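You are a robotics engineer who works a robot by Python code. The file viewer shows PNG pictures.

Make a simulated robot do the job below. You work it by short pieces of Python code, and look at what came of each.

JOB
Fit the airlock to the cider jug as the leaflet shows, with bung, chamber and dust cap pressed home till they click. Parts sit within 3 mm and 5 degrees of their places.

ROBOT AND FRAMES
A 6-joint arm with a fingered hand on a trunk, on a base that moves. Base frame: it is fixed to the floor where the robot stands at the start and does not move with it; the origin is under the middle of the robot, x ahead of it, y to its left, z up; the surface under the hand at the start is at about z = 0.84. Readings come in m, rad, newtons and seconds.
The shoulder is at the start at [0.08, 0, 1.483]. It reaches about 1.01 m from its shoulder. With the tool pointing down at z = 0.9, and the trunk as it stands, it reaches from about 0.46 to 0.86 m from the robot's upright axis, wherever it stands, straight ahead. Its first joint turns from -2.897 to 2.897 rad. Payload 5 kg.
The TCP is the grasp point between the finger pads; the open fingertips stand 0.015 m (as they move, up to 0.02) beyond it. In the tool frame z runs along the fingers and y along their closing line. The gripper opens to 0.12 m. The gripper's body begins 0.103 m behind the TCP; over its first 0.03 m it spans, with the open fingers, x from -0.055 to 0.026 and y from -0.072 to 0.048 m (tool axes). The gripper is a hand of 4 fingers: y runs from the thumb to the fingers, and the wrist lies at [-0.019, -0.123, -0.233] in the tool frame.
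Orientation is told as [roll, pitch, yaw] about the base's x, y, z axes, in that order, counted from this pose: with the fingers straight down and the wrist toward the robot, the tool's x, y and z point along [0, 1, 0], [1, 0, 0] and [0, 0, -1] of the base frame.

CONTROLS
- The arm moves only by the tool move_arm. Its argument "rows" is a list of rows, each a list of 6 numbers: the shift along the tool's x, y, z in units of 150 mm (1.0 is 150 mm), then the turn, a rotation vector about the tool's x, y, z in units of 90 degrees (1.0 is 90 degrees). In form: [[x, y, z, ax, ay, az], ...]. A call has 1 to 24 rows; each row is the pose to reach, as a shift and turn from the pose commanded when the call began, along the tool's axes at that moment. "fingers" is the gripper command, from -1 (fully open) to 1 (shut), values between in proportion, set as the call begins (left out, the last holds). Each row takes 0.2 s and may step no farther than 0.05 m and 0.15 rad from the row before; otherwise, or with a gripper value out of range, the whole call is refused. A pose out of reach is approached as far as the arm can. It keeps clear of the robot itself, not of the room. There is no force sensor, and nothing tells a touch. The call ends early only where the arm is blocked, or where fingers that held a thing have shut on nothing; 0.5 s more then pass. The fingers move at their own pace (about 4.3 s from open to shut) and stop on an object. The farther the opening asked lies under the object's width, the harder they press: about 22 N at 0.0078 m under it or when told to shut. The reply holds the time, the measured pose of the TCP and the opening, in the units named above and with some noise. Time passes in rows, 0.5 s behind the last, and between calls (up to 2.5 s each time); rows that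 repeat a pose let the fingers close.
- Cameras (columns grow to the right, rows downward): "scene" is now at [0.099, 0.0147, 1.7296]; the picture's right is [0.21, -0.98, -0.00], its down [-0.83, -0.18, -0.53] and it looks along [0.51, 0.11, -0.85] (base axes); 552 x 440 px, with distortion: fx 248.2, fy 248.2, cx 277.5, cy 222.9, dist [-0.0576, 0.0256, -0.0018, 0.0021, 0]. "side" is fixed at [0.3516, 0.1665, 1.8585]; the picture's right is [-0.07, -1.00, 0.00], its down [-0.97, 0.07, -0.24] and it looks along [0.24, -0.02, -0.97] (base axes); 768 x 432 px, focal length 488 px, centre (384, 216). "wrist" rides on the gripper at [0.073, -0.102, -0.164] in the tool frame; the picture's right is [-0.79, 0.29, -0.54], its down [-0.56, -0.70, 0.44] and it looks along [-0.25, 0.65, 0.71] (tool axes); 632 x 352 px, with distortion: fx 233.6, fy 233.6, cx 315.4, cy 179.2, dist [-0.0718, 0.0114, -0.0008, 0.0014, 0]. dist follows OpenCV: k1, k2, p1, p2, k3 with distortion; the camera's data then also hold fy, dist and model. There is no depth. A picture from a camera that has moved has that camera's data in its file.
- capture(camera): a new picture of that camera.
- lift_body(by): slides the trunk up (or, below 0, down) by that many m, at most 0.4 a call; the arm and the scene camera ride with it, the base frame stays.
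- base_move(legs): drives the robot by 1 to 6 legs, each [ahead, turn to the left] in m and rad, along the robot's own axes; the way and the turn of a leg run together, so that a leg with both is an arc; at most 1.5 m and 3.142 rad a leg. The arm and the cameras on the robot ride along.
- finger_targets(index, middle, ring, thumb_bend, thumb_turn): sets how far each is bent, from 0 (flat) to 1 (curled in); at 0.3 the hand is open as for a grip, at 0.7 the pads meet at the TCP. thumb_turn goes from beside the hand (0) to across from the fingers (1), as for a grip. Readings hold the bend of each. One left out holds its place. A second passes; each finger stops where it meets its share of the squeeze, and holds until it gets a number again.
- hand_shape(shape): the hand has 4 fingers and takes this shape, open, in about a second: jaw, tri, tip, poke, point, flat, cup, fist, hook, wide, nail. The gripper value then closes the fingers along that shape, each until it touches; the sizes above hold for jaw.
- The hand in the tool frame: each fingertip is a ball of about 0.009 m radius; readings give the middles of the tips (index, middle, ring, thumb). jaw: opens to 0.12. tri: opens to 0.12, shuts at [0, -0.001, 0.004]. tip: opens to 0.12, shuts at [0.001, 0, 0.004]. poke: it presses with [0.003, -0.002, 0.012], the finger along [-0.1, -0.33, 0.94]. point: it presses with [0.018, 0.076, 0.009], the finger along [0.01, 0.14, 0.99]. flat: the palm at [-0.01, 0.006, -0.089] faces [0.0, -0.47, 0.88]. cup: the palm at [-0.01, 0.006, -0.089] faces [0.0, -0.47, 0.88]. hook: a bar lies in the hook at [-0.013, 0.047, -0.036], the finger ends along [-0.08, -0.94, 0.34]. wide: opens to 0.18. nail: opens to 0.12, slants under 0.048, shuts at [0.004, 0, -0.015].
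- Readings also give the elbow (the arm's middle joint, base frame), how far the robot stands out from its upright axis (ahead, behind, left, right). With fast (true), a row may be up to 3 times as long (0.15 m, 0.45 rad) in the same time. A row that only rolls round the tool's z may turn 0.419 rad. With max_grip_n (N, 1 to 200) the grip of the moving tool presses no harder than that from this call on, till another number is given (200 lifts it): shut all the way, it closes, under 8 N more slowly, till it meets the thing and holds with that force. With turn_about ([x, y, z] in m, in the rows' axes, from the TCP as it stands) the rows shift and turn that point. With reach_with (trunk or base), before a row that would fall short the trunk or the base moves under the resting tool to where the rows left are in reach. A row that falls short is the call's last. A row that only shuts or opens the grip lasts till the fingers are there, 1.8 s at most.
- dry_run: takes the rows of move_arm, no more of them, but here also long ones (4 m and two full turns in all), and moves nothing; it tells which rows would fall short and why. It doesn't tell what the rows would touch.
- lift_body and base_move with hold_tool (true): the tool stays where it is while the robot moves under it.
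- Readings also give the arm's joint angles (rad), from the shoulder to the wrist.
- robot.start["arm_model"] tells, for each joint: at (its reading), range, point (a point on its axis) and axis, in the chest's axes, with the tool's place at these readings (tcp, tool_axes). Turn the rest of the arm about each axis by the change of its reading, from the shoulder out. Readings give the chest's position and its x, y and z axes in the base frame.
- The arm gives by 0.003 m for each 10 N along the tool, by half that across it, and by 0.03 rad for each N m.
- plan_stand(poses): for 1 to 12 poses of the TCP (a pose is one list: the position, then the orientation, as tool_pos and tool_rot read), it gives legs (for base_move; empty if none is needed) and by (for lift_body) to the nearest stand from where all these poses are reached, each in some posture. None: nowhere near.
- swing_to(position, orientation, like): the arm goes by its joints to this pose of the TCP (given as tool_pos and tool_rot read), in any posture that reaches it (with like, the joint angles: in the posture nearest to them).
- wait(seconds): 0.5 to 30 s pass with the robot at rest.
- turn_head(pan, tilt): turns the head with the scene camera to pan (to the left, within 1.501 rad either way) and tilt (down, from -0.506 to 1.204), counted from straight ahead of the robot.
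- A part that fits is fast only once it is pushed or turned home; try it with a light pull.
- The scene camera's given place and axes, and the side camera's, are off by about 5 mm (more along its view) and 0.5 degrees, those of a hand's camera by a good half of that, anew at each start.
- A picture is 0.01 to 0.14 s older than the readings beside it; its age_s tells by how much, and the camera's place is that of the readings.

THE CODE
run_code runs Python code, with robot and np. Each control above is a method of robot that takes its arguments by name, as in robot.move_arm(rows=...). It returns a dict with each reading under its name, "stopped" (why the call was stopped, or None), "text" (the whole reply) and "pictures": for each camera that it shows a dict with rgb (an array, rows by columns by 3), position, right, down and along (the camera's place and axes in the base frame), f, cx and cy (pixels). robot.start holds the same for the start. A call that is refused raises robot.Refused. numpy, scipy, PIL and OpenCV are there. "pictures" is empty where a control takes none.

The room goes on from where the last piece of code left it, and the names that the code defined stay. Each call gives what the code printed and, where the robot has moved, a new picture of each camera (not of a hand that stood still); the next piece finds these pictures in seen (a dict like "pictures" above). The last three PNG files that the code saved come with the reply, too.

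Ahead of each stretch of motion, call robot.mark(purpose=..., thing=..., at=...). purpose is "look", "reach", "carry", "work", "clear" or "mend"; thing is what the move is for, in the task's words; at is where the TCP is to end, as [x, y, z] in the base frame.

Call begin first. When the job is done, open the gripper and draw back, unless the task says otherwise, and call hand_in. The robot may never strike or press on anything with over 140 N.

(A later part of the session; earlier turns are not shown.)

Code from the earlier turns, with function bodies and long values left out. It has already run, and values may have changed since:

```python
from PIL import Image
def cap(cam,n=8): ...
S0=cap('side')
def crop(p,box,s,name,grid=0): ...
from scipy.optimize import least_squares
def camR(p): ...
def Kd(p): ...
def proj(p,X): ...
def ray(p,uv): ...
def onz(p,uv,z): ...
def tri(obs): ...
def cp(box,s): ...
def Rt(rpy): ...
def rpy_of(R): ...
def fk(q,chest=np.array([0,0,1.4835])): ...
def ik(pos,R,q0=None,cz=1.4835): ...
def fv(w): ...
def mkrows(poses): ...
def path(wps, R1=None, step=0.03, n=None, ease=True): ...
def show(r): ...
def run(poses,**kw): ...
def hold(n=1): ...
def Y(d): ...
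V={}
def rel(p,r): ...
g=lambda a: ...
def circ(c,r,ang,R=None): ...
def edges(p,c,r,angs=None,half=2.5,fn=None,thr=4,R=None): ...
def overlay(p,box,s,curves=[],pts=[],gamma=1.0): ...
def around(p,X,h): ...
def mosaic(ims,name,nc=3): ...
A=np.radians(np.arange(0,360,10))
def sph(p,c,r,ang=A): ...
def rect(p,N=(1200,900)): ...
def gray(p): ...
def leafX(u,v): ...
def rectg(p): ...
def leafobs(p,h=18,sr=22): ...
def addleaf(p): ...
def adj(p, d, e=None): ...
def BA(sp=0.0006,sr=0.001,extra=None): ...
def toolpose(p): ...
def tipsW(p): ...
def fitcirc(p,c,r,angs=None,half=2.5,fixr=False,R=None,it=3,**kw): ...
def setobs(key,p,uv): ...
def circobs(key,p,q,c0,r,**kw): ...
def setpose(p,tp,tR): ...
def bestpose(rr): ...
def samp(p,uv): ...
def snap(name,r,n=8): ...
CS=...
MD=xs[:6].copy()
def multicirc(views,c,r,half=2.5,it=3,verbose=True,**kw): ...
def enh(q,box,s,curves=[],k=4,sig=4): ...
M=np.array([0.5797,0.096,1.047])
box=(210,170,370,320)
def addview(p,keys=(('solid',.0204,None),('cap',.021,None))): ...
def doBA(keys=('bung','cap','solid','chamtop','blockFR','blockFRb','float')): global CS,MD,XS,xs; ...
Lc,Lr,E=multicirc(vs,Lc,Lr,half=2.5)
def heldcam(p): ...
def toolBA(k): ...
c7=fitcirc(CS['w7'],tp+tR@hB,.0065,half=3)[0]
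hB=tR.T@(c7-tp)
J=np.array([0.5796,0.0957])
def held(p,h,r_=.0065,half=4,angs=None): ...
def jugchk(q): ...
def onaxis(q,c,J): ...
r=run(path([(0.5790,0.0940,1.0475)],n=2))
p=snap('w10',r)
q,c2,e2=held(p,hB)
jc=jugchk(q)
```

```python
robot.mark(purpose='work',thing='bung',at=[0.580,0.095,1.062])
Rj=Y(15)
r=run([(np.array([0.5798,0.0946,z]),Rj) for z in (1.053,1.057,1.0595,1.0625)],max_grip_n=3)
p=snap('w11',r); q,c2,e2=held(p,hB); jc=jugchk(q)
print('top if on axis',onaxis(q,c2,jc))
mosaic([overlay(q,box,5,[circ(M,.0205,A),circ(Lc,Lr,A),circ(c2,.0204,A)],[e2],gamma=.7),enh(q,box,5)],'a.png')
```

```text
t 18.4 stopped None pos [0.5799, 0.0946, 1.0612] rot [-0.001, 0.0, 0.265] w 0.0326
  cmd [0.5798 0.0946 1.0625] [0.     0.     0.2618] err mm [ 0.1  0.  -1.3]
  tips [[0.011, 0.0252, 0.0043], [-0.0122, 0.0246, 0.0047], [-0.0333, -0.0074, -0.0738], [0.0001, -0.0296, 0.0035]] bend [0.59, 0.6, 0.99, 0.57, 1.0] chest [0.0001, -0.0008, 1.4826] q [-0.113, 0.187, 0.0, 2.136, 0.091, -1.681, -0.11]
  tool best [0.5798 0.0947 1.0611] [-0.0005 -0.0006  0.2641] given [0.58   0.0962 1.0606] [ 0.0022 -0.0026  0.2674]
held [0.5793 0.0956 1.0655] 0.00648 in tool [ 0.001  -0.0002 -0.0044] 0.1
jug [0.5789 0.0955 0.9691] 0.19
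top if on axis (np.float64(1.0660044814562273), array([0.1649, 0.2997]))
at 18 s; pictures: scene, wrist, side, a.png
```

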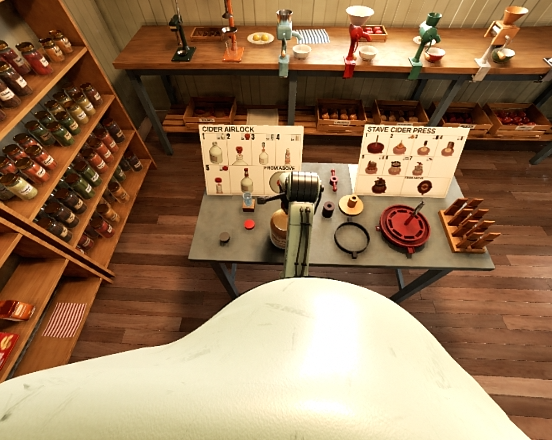

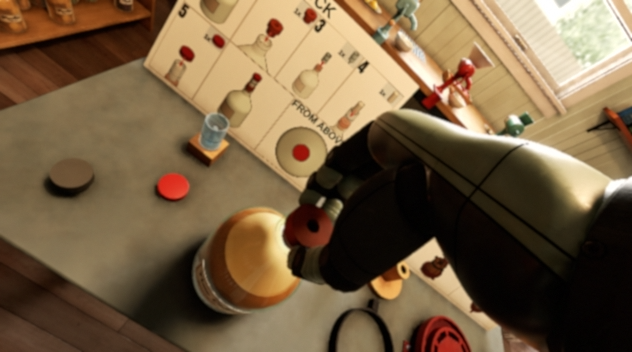

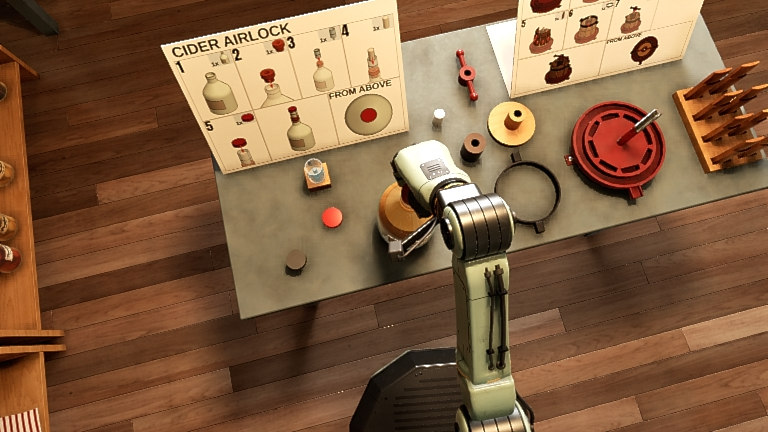

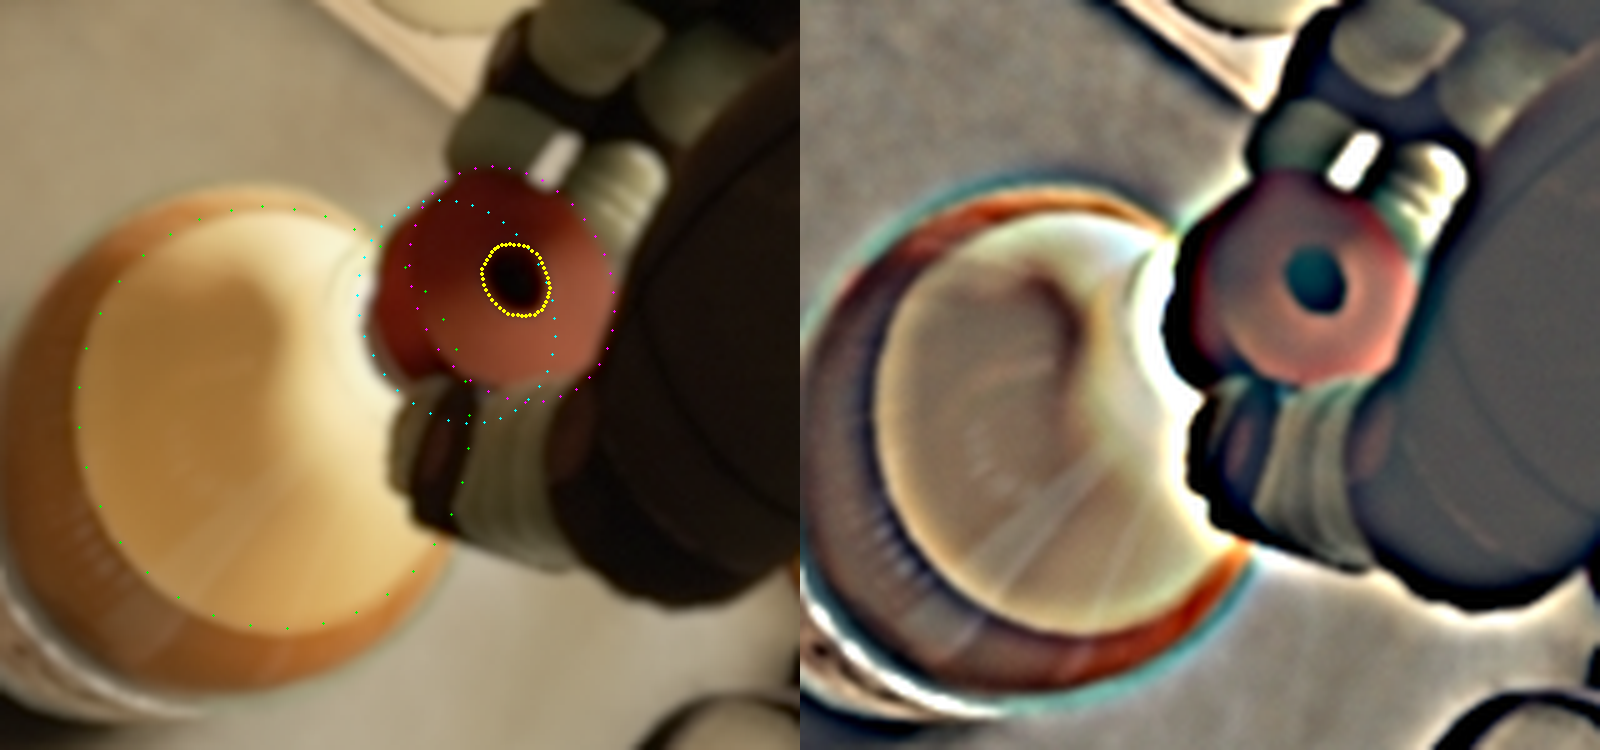

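```python
bx=(255,175,355,285)
mosaic([overlay(V[k],bx,6,gamma=.8) for k in ('w8','w9','w10','w11')],'a.png',2)
# head height from silhouettes
def silfit(q,top,angs,r0,h0,fixr=True):
    for it in range(3):
        e=edges(q,top-[0,0,h0],r0,angs,2.5)
        def f(x):
            X=onz(q,e,top[2]-x[0]); return (np.hypot(X[:,0]-top[0],X[:,1]-top[1])-(r0 if fixr else x[1]))*1000
        s=least_squares(f,[h0,r0],x_scale=.001,loss='cauchy',f_scale=.2); h0=s.x[0]; r0=r0 if fixr else s.x[1]
    return h0,r0,e,np.round(s.fun,1)
for fx in (True,False):
    o=silfit(CS['w7'],c7,np.arange(85,150,4),.0204,.015,fx); print(o[0],o[1],o[3])
ims=[overlay(CS['w7'],bx,6,[],[o[2]])]
for k,an in (('w0',np.arange(20,100,5)),('w1',np.arange(-60,10,5)),('w2',np.arange(-20,40,5))):
    for r_ in (.0205,.0215):
        o=silfit(CS[k],np.r_[J,1.06],an,r_,.012); print(k,r_,1.06-o[0],o[3])
    ims.append(overlay(CS[k],around(CS[k],M,40),7,[],[o[2]]))
mosaic(ims,'b.png',2)
im=Image.fromarray(rect(V['w3'])).crop((340,220,560,480)).resize((660,780),Image.LANCZOS); im2=Image.fromarray(rect(S0)).crop((330,200,550,460)).resize((660,780),Image.LANCZOS)
mosaic([im,im2],'c.png')
```

```text
0.01459577069694686 0.0204 [-0.1 -0.1 -0.1 -0.1  0.   0.  -0.2 -0.1 -0.1 -0.1  0.1  0.3  1.   1.7  1.9  2.   2. ]
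0.015178033527288269 0.020220439549959827 [ 0.1  0.1 -0.  -0.   0.   0.  -0.2 -0.1 -0.2 -0.2  0.   0.2  1.1  1.7  1.9  2.   2. ]
w0 0.0205 1.0451018653227444 [-1.2  0.   0.   0.   0.4  0.   0.  -0.3 -0.6 -0.5 -1.   1.8  1.6  1.2  1.   1. ]
w0 0.0215 1.04500117251887 [-0.5 -0.4 -0.3 -0.2 -0.1  2.3  2.7  2.8  2.4  2.   1.1  0.8  0.7  0.2  0.1  0.1]
w1 0.0205 1.0446022281143583 [ 0.1 -1.2 -2.1 -2.5 -2.6  1.6  1.3  0.9  0.1 -0.4 -1.8 -0.4 -0.   0.1]
w1 0.0215 1.0499103592211387 [-0.1 -1.1 -0.4 -0.3 -1.3 -2.  -2.2 -2.1  0.1  0.   0.  -2.3  0.2  0. ]
w2 0.0205 1.0444458628733315 [-3.2 -2.7  1.9  2.9 -0.   0.1 -0.   0.1 -0.5 -0.3 -1. ]
w2 0.0215 1.0428870625484425 [-3.2 -2.1  2.5  3.1  0.1  0.3 -0.1 -0.  -0.6 -0.5 -1.6]
at 18 s; pictures: a.png, b.png, c.png
```

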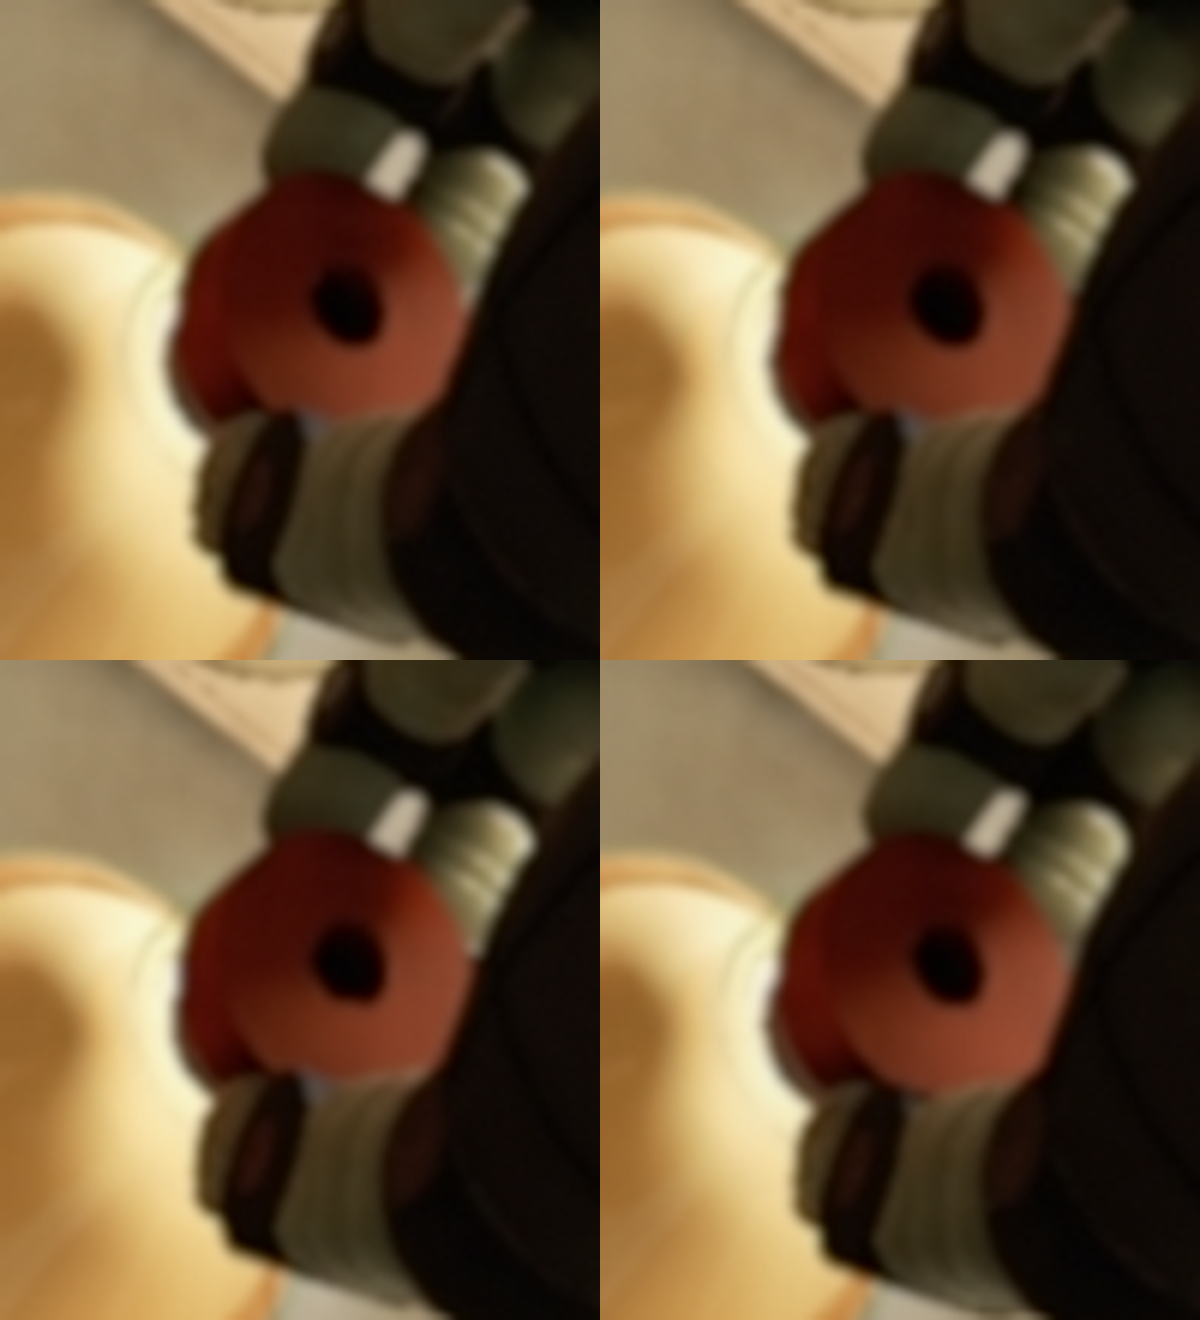

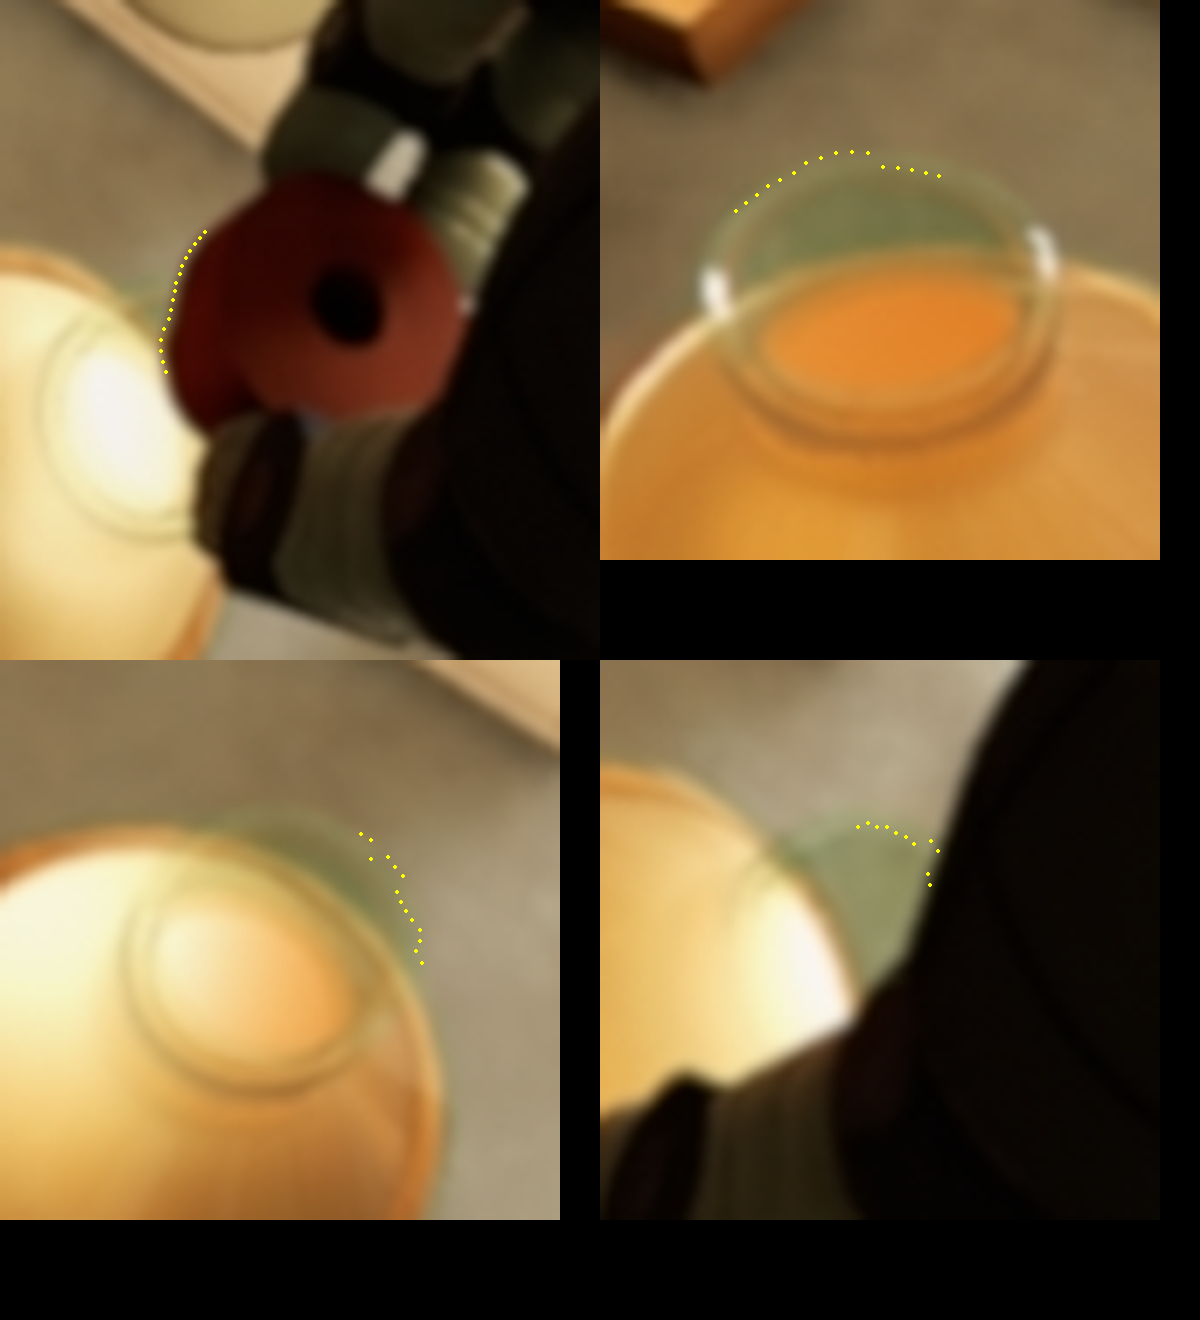

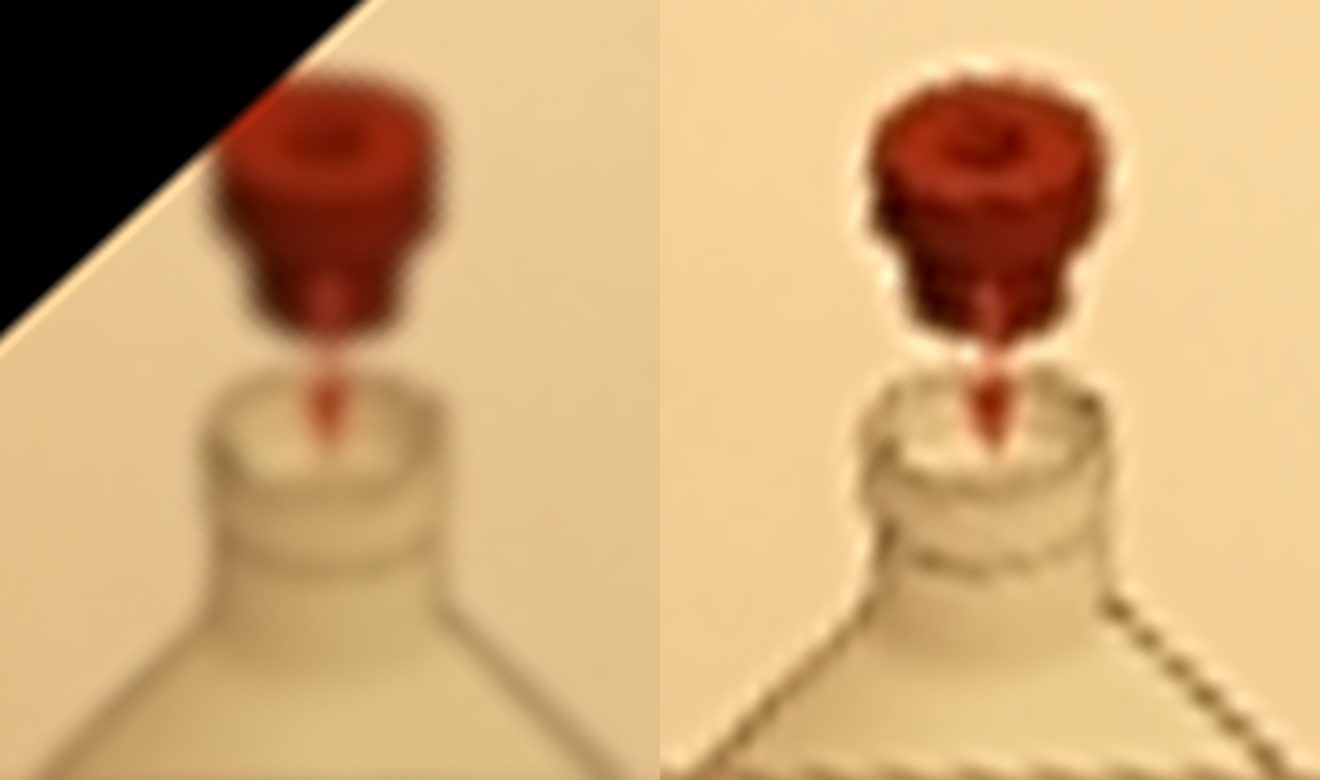

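```python
robot.mark(purpose='mend',thing='bung',at=[0.580,0.095,1.0625])
r=run([(np.array([0.5802,0.0946,1.063]),Rj)],fingers=fv(0.042),max_grip_n=200)
p=snap('w12',r); q,c2,e2=held(p,np.array([0.001,0,0.0005])); jc=jugchk(q)
print('top if on axis',onaxis(q,c2,jc))
mosaic([overlay(q,box,5,[circ(M,.0205,A),circ(Lc,Lr,A),circ(c2,.0204,A)],[e2],gamma=.7),enh(q,box,5)],'a.png')
```

```text
t 19.9 stopped None pos [0.5805, 0.0941, 1.063] rot [-0.001, 0.0, 0.265] w 0.0423
  cmd [0.5802 0.0946 1.063 ] [0.     0.     0.2618] err mm [ 0.3 -0.5  0. ]
  tips [[0.0118, 0.03, 0.0049], [-0.0111, 0.0305, 0.0051], [-0.0334, -0.0095, -0.0673], [-0.0013, -0.031, 0.0024]] bend [0.56, 0.56, 0.96, 0.56, 1.0] chest [0.0002, -0.0009, 1.4826] q [-0.113, 0.19, 0.0, 2.136, 0.091, -1.682, -0.11]
  tool best [0.5806 0.0945 1.0627] [-0.0006 -0.0016  0.2641] given [0.5828 0.095  1.0626] [ 0.0025 -0.0013  0.2667]
held [0.5805 0.0955 1.0622] 0.00659 in tool [0.001  0.0001 0.0005] 0.1
jug [0.5796 0.0952 0.9691] 0.2
top if on axis (np.float64(1.0630974661649393), array([0.333 , 0.6059]))
at 20 s; pictures: scene, wrist, side, a.png
```

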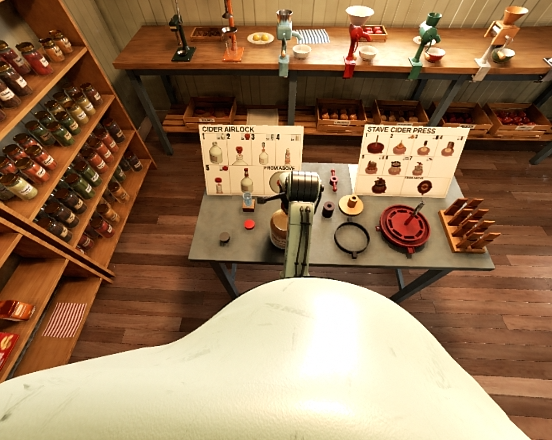

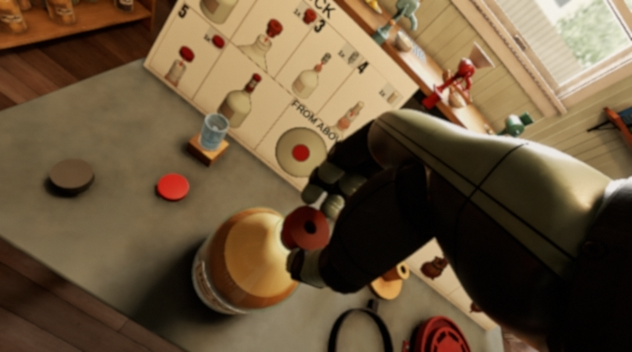

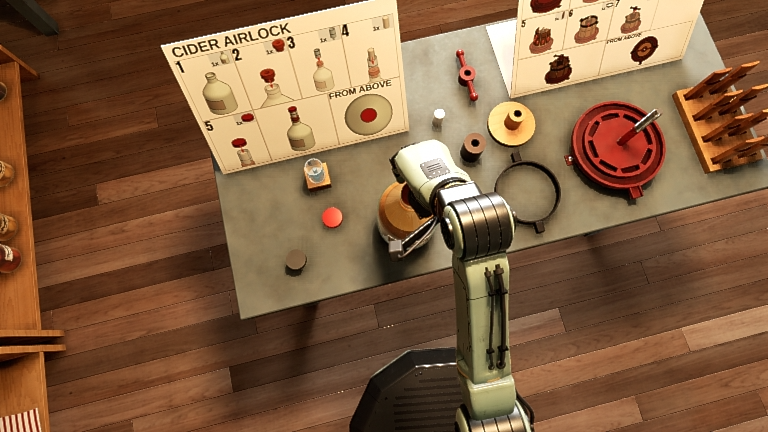

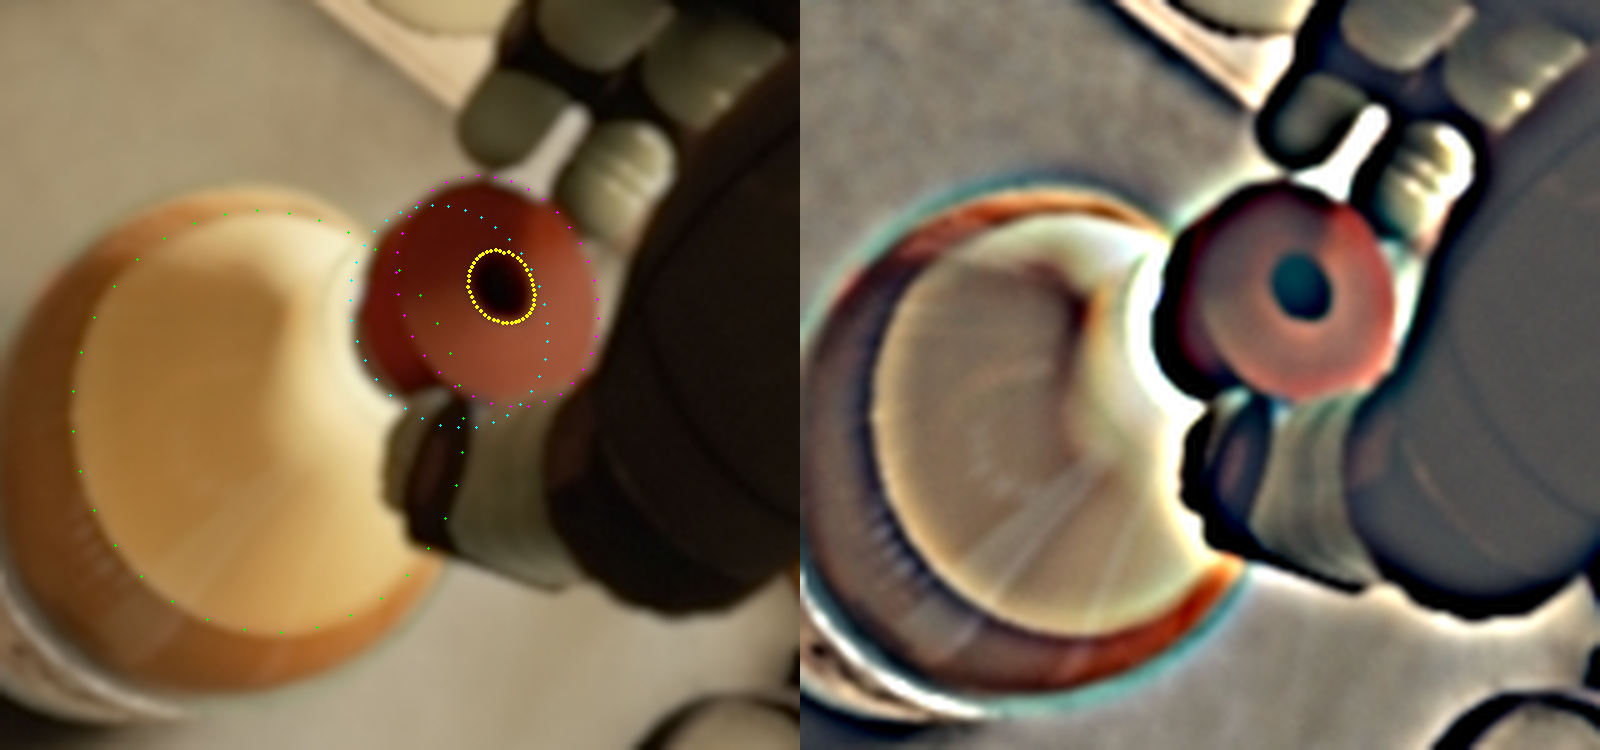

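```python
r=run([(np.array([0.5802,0.0946,1.0622]),Rj)]*4,fingers=1)
p=snap('w13',r); q,c2,e2=held(p,np.array([0.001,0,p['tp'][2]-1.0622])); jc=jugchk(q)
hB=p['tR'].T@(c2-p['tp'])
im1=overlay(q,box,5,[circ(M,.0205,A),circ(c2,.0204,A)],[e2],gamma=.7)
if 0.027<r['gripper_width']<0.036 and np.hypot(*hB[:2])<0.0025:
    r=run(path([(0.5800,0.0946,1.083)],n=3))
    p=snap('w14',r); q,c2,e2=held(p,hB); jc=jugchk(q)
mosaic([im1,overlay(q,box,5,[circ(M,.0205,A),circ(c2,.0204,A)],[e2],gamma=.7)],'a.png')
```

```text
t 21.6 stopped None pos [0.5807, 0.0957, 1.0608] rot [-0.001, 0.0, 0.265] w 0.0323
  cmd [0.5802 0.0946 1.0622] [0.     0.     0.2618] err mm [ 0.5  1.1 -1.4]
  tips [[0.0126, 0.0246, 0.0045], [-0.0121, 0.0227, 0.0039], [-0.0329, -0.0071, -0.0746], [0.0, -0.0265, 0.0022]] bend [0.59, 0.61, 1.0, 0.59, 1.0] chest [0.0001, -0.001, 1.4826] q [-0.113, 0.188, 0.0, 2.135, 0.093, -1.681, -0.11]
  tool best [0.5803 0.0955 1.061 ] [ 0.0003 -0.0007  0.2648] given [0.5803 0.0948 1.0608] [ 0.0003 -0.0009  0.2646]
held [0.5805 0.0973 1.0622] 0.00663 in tool [ 0.0017  0.0006 -0.0012] 0.1
jug [0.5792 0.0964 0.9691] 0.2
t 22.6 stopped None pos [0.5809, 0.0943, 1.0822] rot [-0.001, 0.0, 0.265] w 0.0323
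  cmd [0.58   0.0946 1.083 ] [0.     0.     0.2618] err mm [ 0.9 -0.3 -0.8]
  tips [[0.0126, 0.0246, 0.0045], [-0.0121, 0.0227, 0.0039], [-0.0329, -0.0063, -0.078], [0.0, -0.0265, 0.0022]] bend [0.59, 0.61, 1.0, 0.59, 1.0] chest [0.0003, -0.0009, 1.4826] q [-0.112, 0.222, 0.0, 2.164, 0.093, -1.744, -0.106]
  tool best [0.5804 0.0944 1.0821] [-0.0006 -0.0006  0.2647] given [0.582  0.0945 1.0827] [ 0.0022 -0.0014  0.2655]
held [0.5805 0.0962 1.0834] 0.00659 in tool [ 0.0017  0.0006 -0.0012] 0.09
jug [0.5792 0.0956 0.9691] 0.1
at 23 s; pictures: scene, wrist, side, a.png
```

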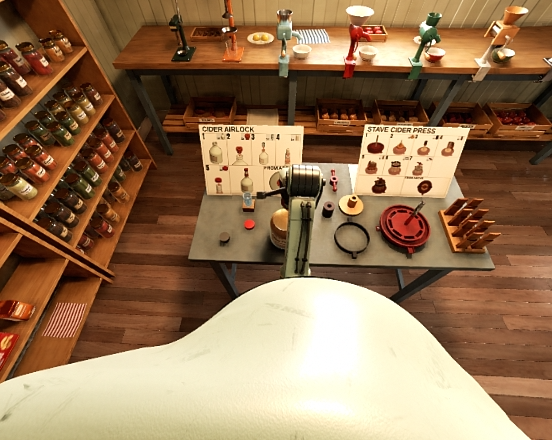

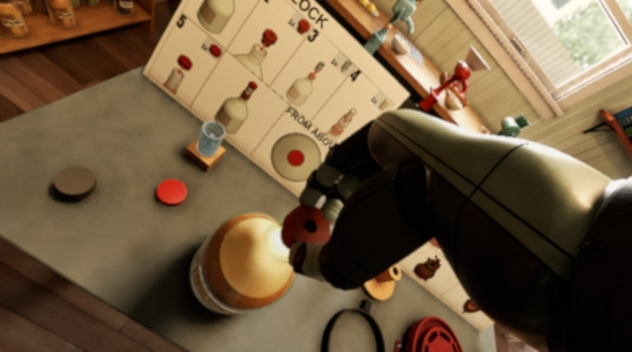

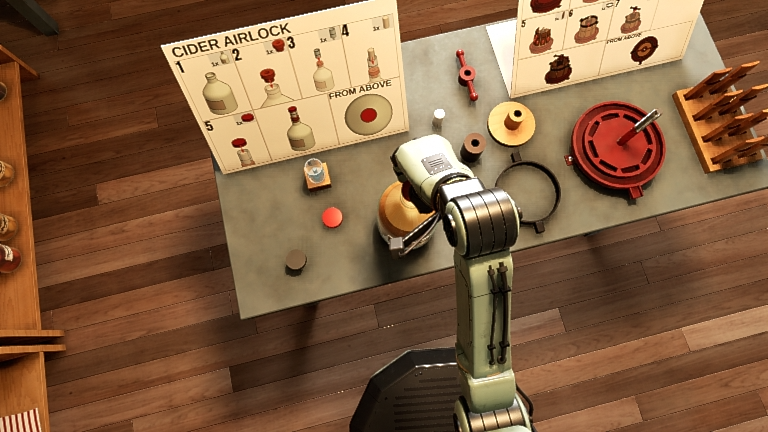

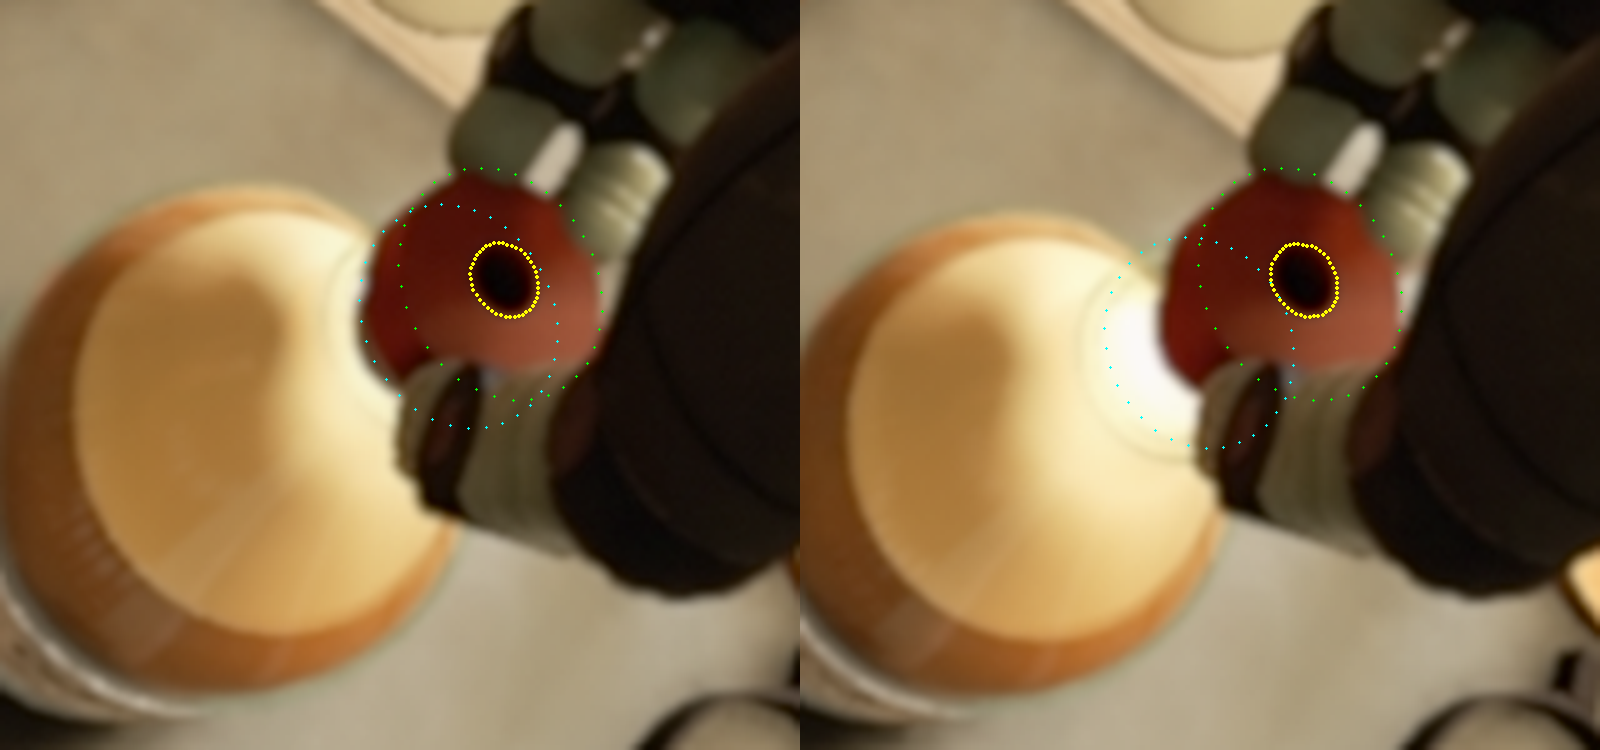

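```python
robot.mark(purpose='work',thing='bung',at=[0.579,0.094,1.060])
def Rp(pitch,yaw=15): return Rt([0,pitch,np.radians(yaw)])
ps=[(np.array([0.5792,0.0938,z]),Rj) for z in (1.078,1.071,1.065,1.061)]+[(np.array([0.5792-.0004*i,0.0938-.0003*i,1.061-.003*i]),Rp(.006*i)) for i in (1,2,3)]
r=run(ps)
p=snap('w15',r); q,c2,e2=held(p,hB); jc=jugchk(q)
print('top if on axis',onaxis(q,c2,jc))
mosaic([overlay(q,box,5,[circ(M,.0205,A),circ(Lc,Lr,A),circ(c2,.0204,A)],[e2],gamma=.7),enh(q,box,5)],'a.png')
```

```text
t 24.2 stopped None pos [0.5802, 0.0937, 1.0587] rot [0.001, 0.003, 0.263] w 0.0326
  cmd [0.578  0.0929 1.052 ] [-0.      0.018   0.2618] err mm [2.2 0.8 6.7]
  tips [[0.0126, 0.0246, 0.0045], [-0.0121, 0.0227, 0.0039], [-0.0329, -0.0063, -0.078], [0.0, -0.0265, 0.0022]] bend [0.59, 0.61, 1.0, 0.59, 1.0] chest [-0.0019, 0.0001, 1.4835] q [-0.11, 0.188, 0.0, 2.126, 0.094, -1.677, -0.112]
  tool best [0.5805 0.0939 1.0588] [0.0015 0.0032 0.2633] given [0.5803 0.0954 1.0588] [0.0027 0.0027 0.267 ]
held [0.5815 0.0955 1.0601] 0.00664 in tool [ 0.0013  0.0014 -0.0012] 0.09
jug [0.5799 0.0955 0.9691] 0.18
top if on axis (np.float64(1.062112950375806), array([0.326 , 0.5865]))
at 24 s; pictures: scene, wrist, side, a.png
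```

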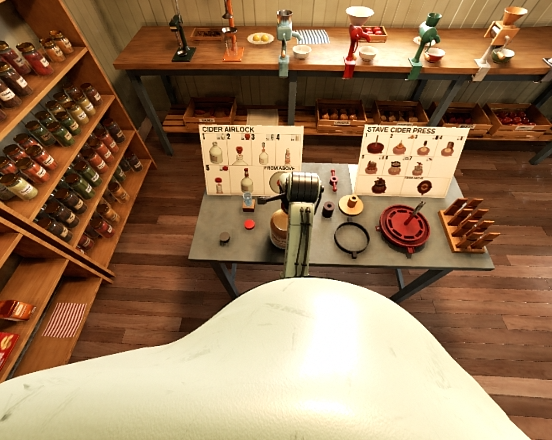

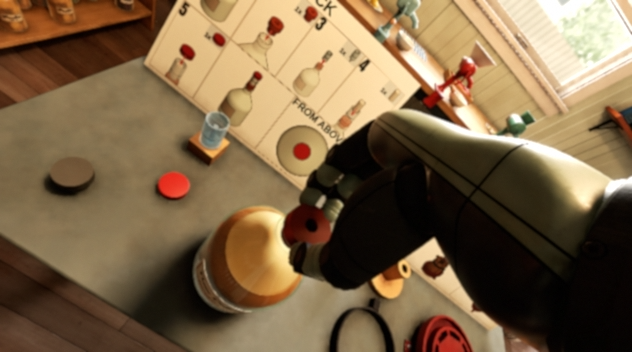

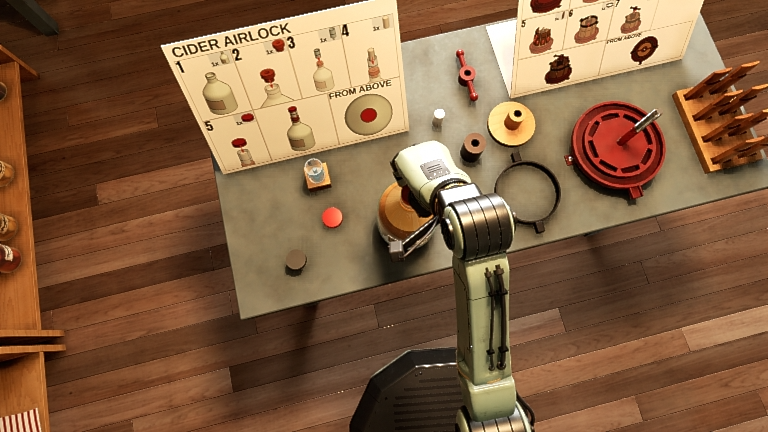

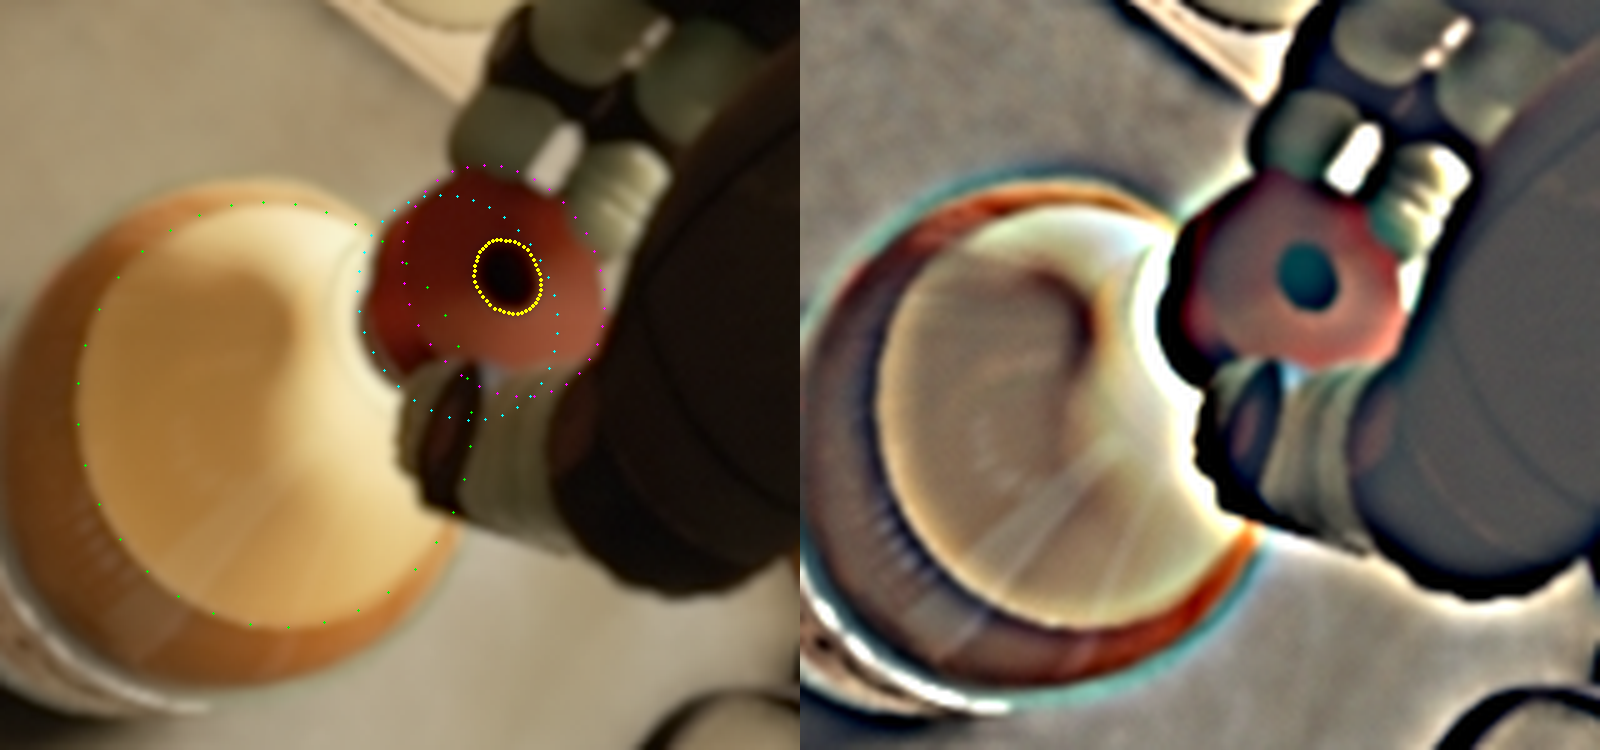

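```python
r=run([(np.array([0.5772,0.0927,1.0488]),Rp(.022))]*2+[(np.array([0.5783,0.0933,1.055]),Rp(.01)),(np.array([0.5796,0.0938,1.059]),Rp(.002))])
p=snap('w16',r); q,c2,e2=held(p,hB); jc=jugchk(q); print('top if on axis',onaxis(q,c2,jc))
r=run([(np.array([0.5798,0.0939,z]),Rj) for z in (1.0595,1.060,1.0606,1.0613,1.062,1.0627)],max_grip_n=2)
p=snap('w17',r); q,c2,e2=held(p,hB); jc=jugchk(q); print('top if on axis',onaxis(q,c2,jc))
mosaic([overlay(V[k],bx,6,gamma=.8) for k in ('w16','w17')],'a.png',2)
```

```text
t 25.3 stopped None pos [0.5796, 0.0941, 1.0595] rot [0.002, -0.002, 0.264] w 0.0324
  cmd [0.5796 0.0938 1.059 ] [-0.      0.002   0.2618] err mm [0.  0.3 0.5]
  tips [[0.0126, 0.0246, 0.0045], [-0.0121, 0.0227, 0.0039], [-0.0329, -0.0063, -0.078], [0.0, -0.0265, 0.0022]] bend [0.59, 0.61, 1.0, 0.59, 1.0] chest [-0.0004, 0.0001, 1.4824] q [-0.11, 0.187, 0.0, 2.133, 0.096, -1.677, -0.112]
  tool best [0.5801 0.0943 1.0598] [ 0.0023 -0.0024  0.2644] given [0.5816 0.0953 1.0589] [ 0.0041 -0.0018  0.2662]
held [0.5805 0.0961 1.0611] 0.00662 in tool [ 0.0016  0.0008 -0.0012] 0.1
jug [0.5796 0.0958 0.9691] 0.2
top if on axis (np.float64(1.06206774744726), array([0.3158, 0.5605]))
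t 27.0 stopped None pos [0.5801, 0.0948, 1.0607] rot [0.003, 0.003, 0.263] w 0.0335
  cmd [0.5798 0.0939 1.0627] [0.     0.     0.2618] err mm [ 0.3  0.9 -2. ]
  tips [[0.0123, 0.0261, 0.0047], [-0.0117, 0.0254, 0.0056], [-0.0336, -0.0081, -0.0721], [-0.0001, -0.0275, 0.0044]] bend [0.58, 0.6, 0.98, 0.59, 1.0] chest [0.0005, 0.0003, 1.483] q [-0.11, 0.19, 0.0, 2.135, 0.094, -1.688, -0.112]
  tool best [0.5798 0.0943 1.0612] [0.0022 0.0032 0.2636] given [0.5818 0.0948 1.0605] [0.0028 0.0034 0.2655]
held [0.5788 0.0964 1.0624] 0.00652 in tool [ 0.0023 -0.0004 -0.0012] 0.09
jug [0.579  0.0959 0.9691] 0.15
top if on axis (np.float64(1.0619854527172254), array([0.2704, 0.4866]))
at 27 s; pictures: scene, wrist, side, a.png
```

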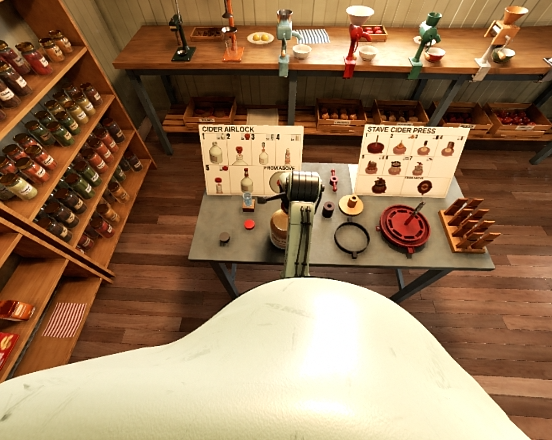

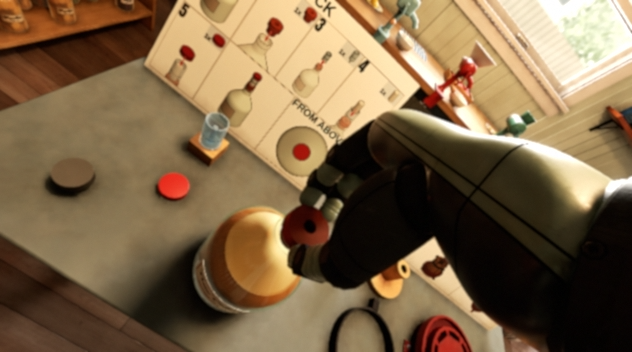

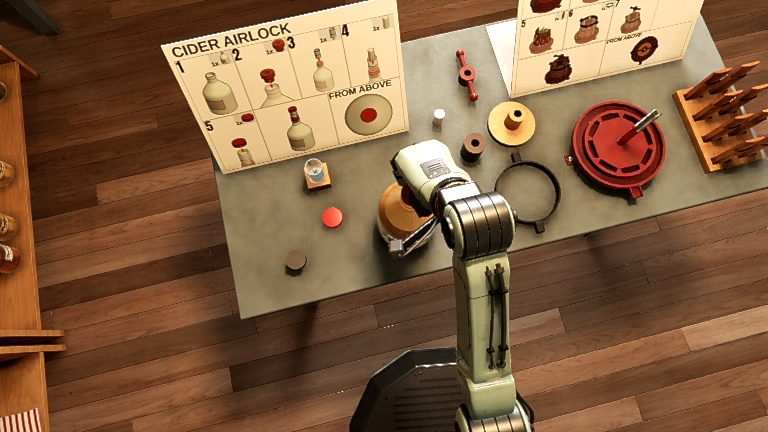

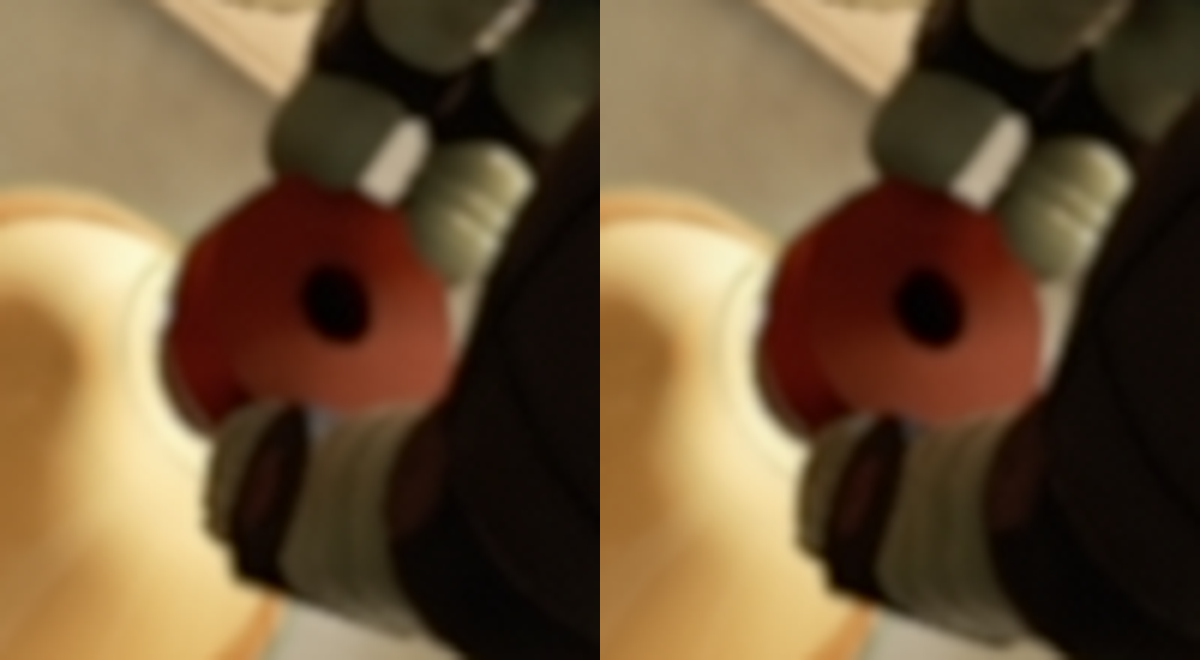

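```python
r=run([(np.array([0.5798,0.0939,z]),Rj) for z in (1.0635,1.0643)])
p=snap('w18',r); q,c2,e2=held(p,hB); jc=jugchk(q); print('top if on axis',onaxis(q,c2,jc))
mosaic([overlay(V[k],bx,6,gamma=.8) for k in ('w17','w18')],'a.png',2)
```

```text
t 27.8 stopped None pos [0.5803, 0.0938, 1.0623] rot [0.003, 0.003, 0.263] w 0.0326
  cmd [0.5798 0.0939 1.0643] [0.     0.     0.2618] err mm [ 0.5 -0.1 -2. ]
  tips [[0.0125, 0.0273, 0.0056], [-0.0117, 0.0254, 0.0056], [-0.0331, -0.0079, -0.0714], [-0.0002, -0.0268, 0.0036]] bend [0.58, 0.59, 0.98, 0.59, 1.0] chest [0.0007, 0.0003, 1.483] q [-0.11, 0.19, 0.0, 2.138, 0.094, -1.691, -0.112]
  tool best [0.5795 0.0938 1.0624] [0.0021 0.0032 0.2637] given [0.5812 0.0946 1.062 ] [0.0035 0.0017 0.2639]
held [0.5783 0.0964 1.0636] 0.00654 in tool [ 0.0029 -0.0005 -0.0012] 0.08
jug [0.5792 0.0954 0.9691] 0.18
top if on axis (np.float64(1.062083252903765), array([0.3538, 0.6348]))
at 28 s; pictures: scene, wrist, side, a.png
```

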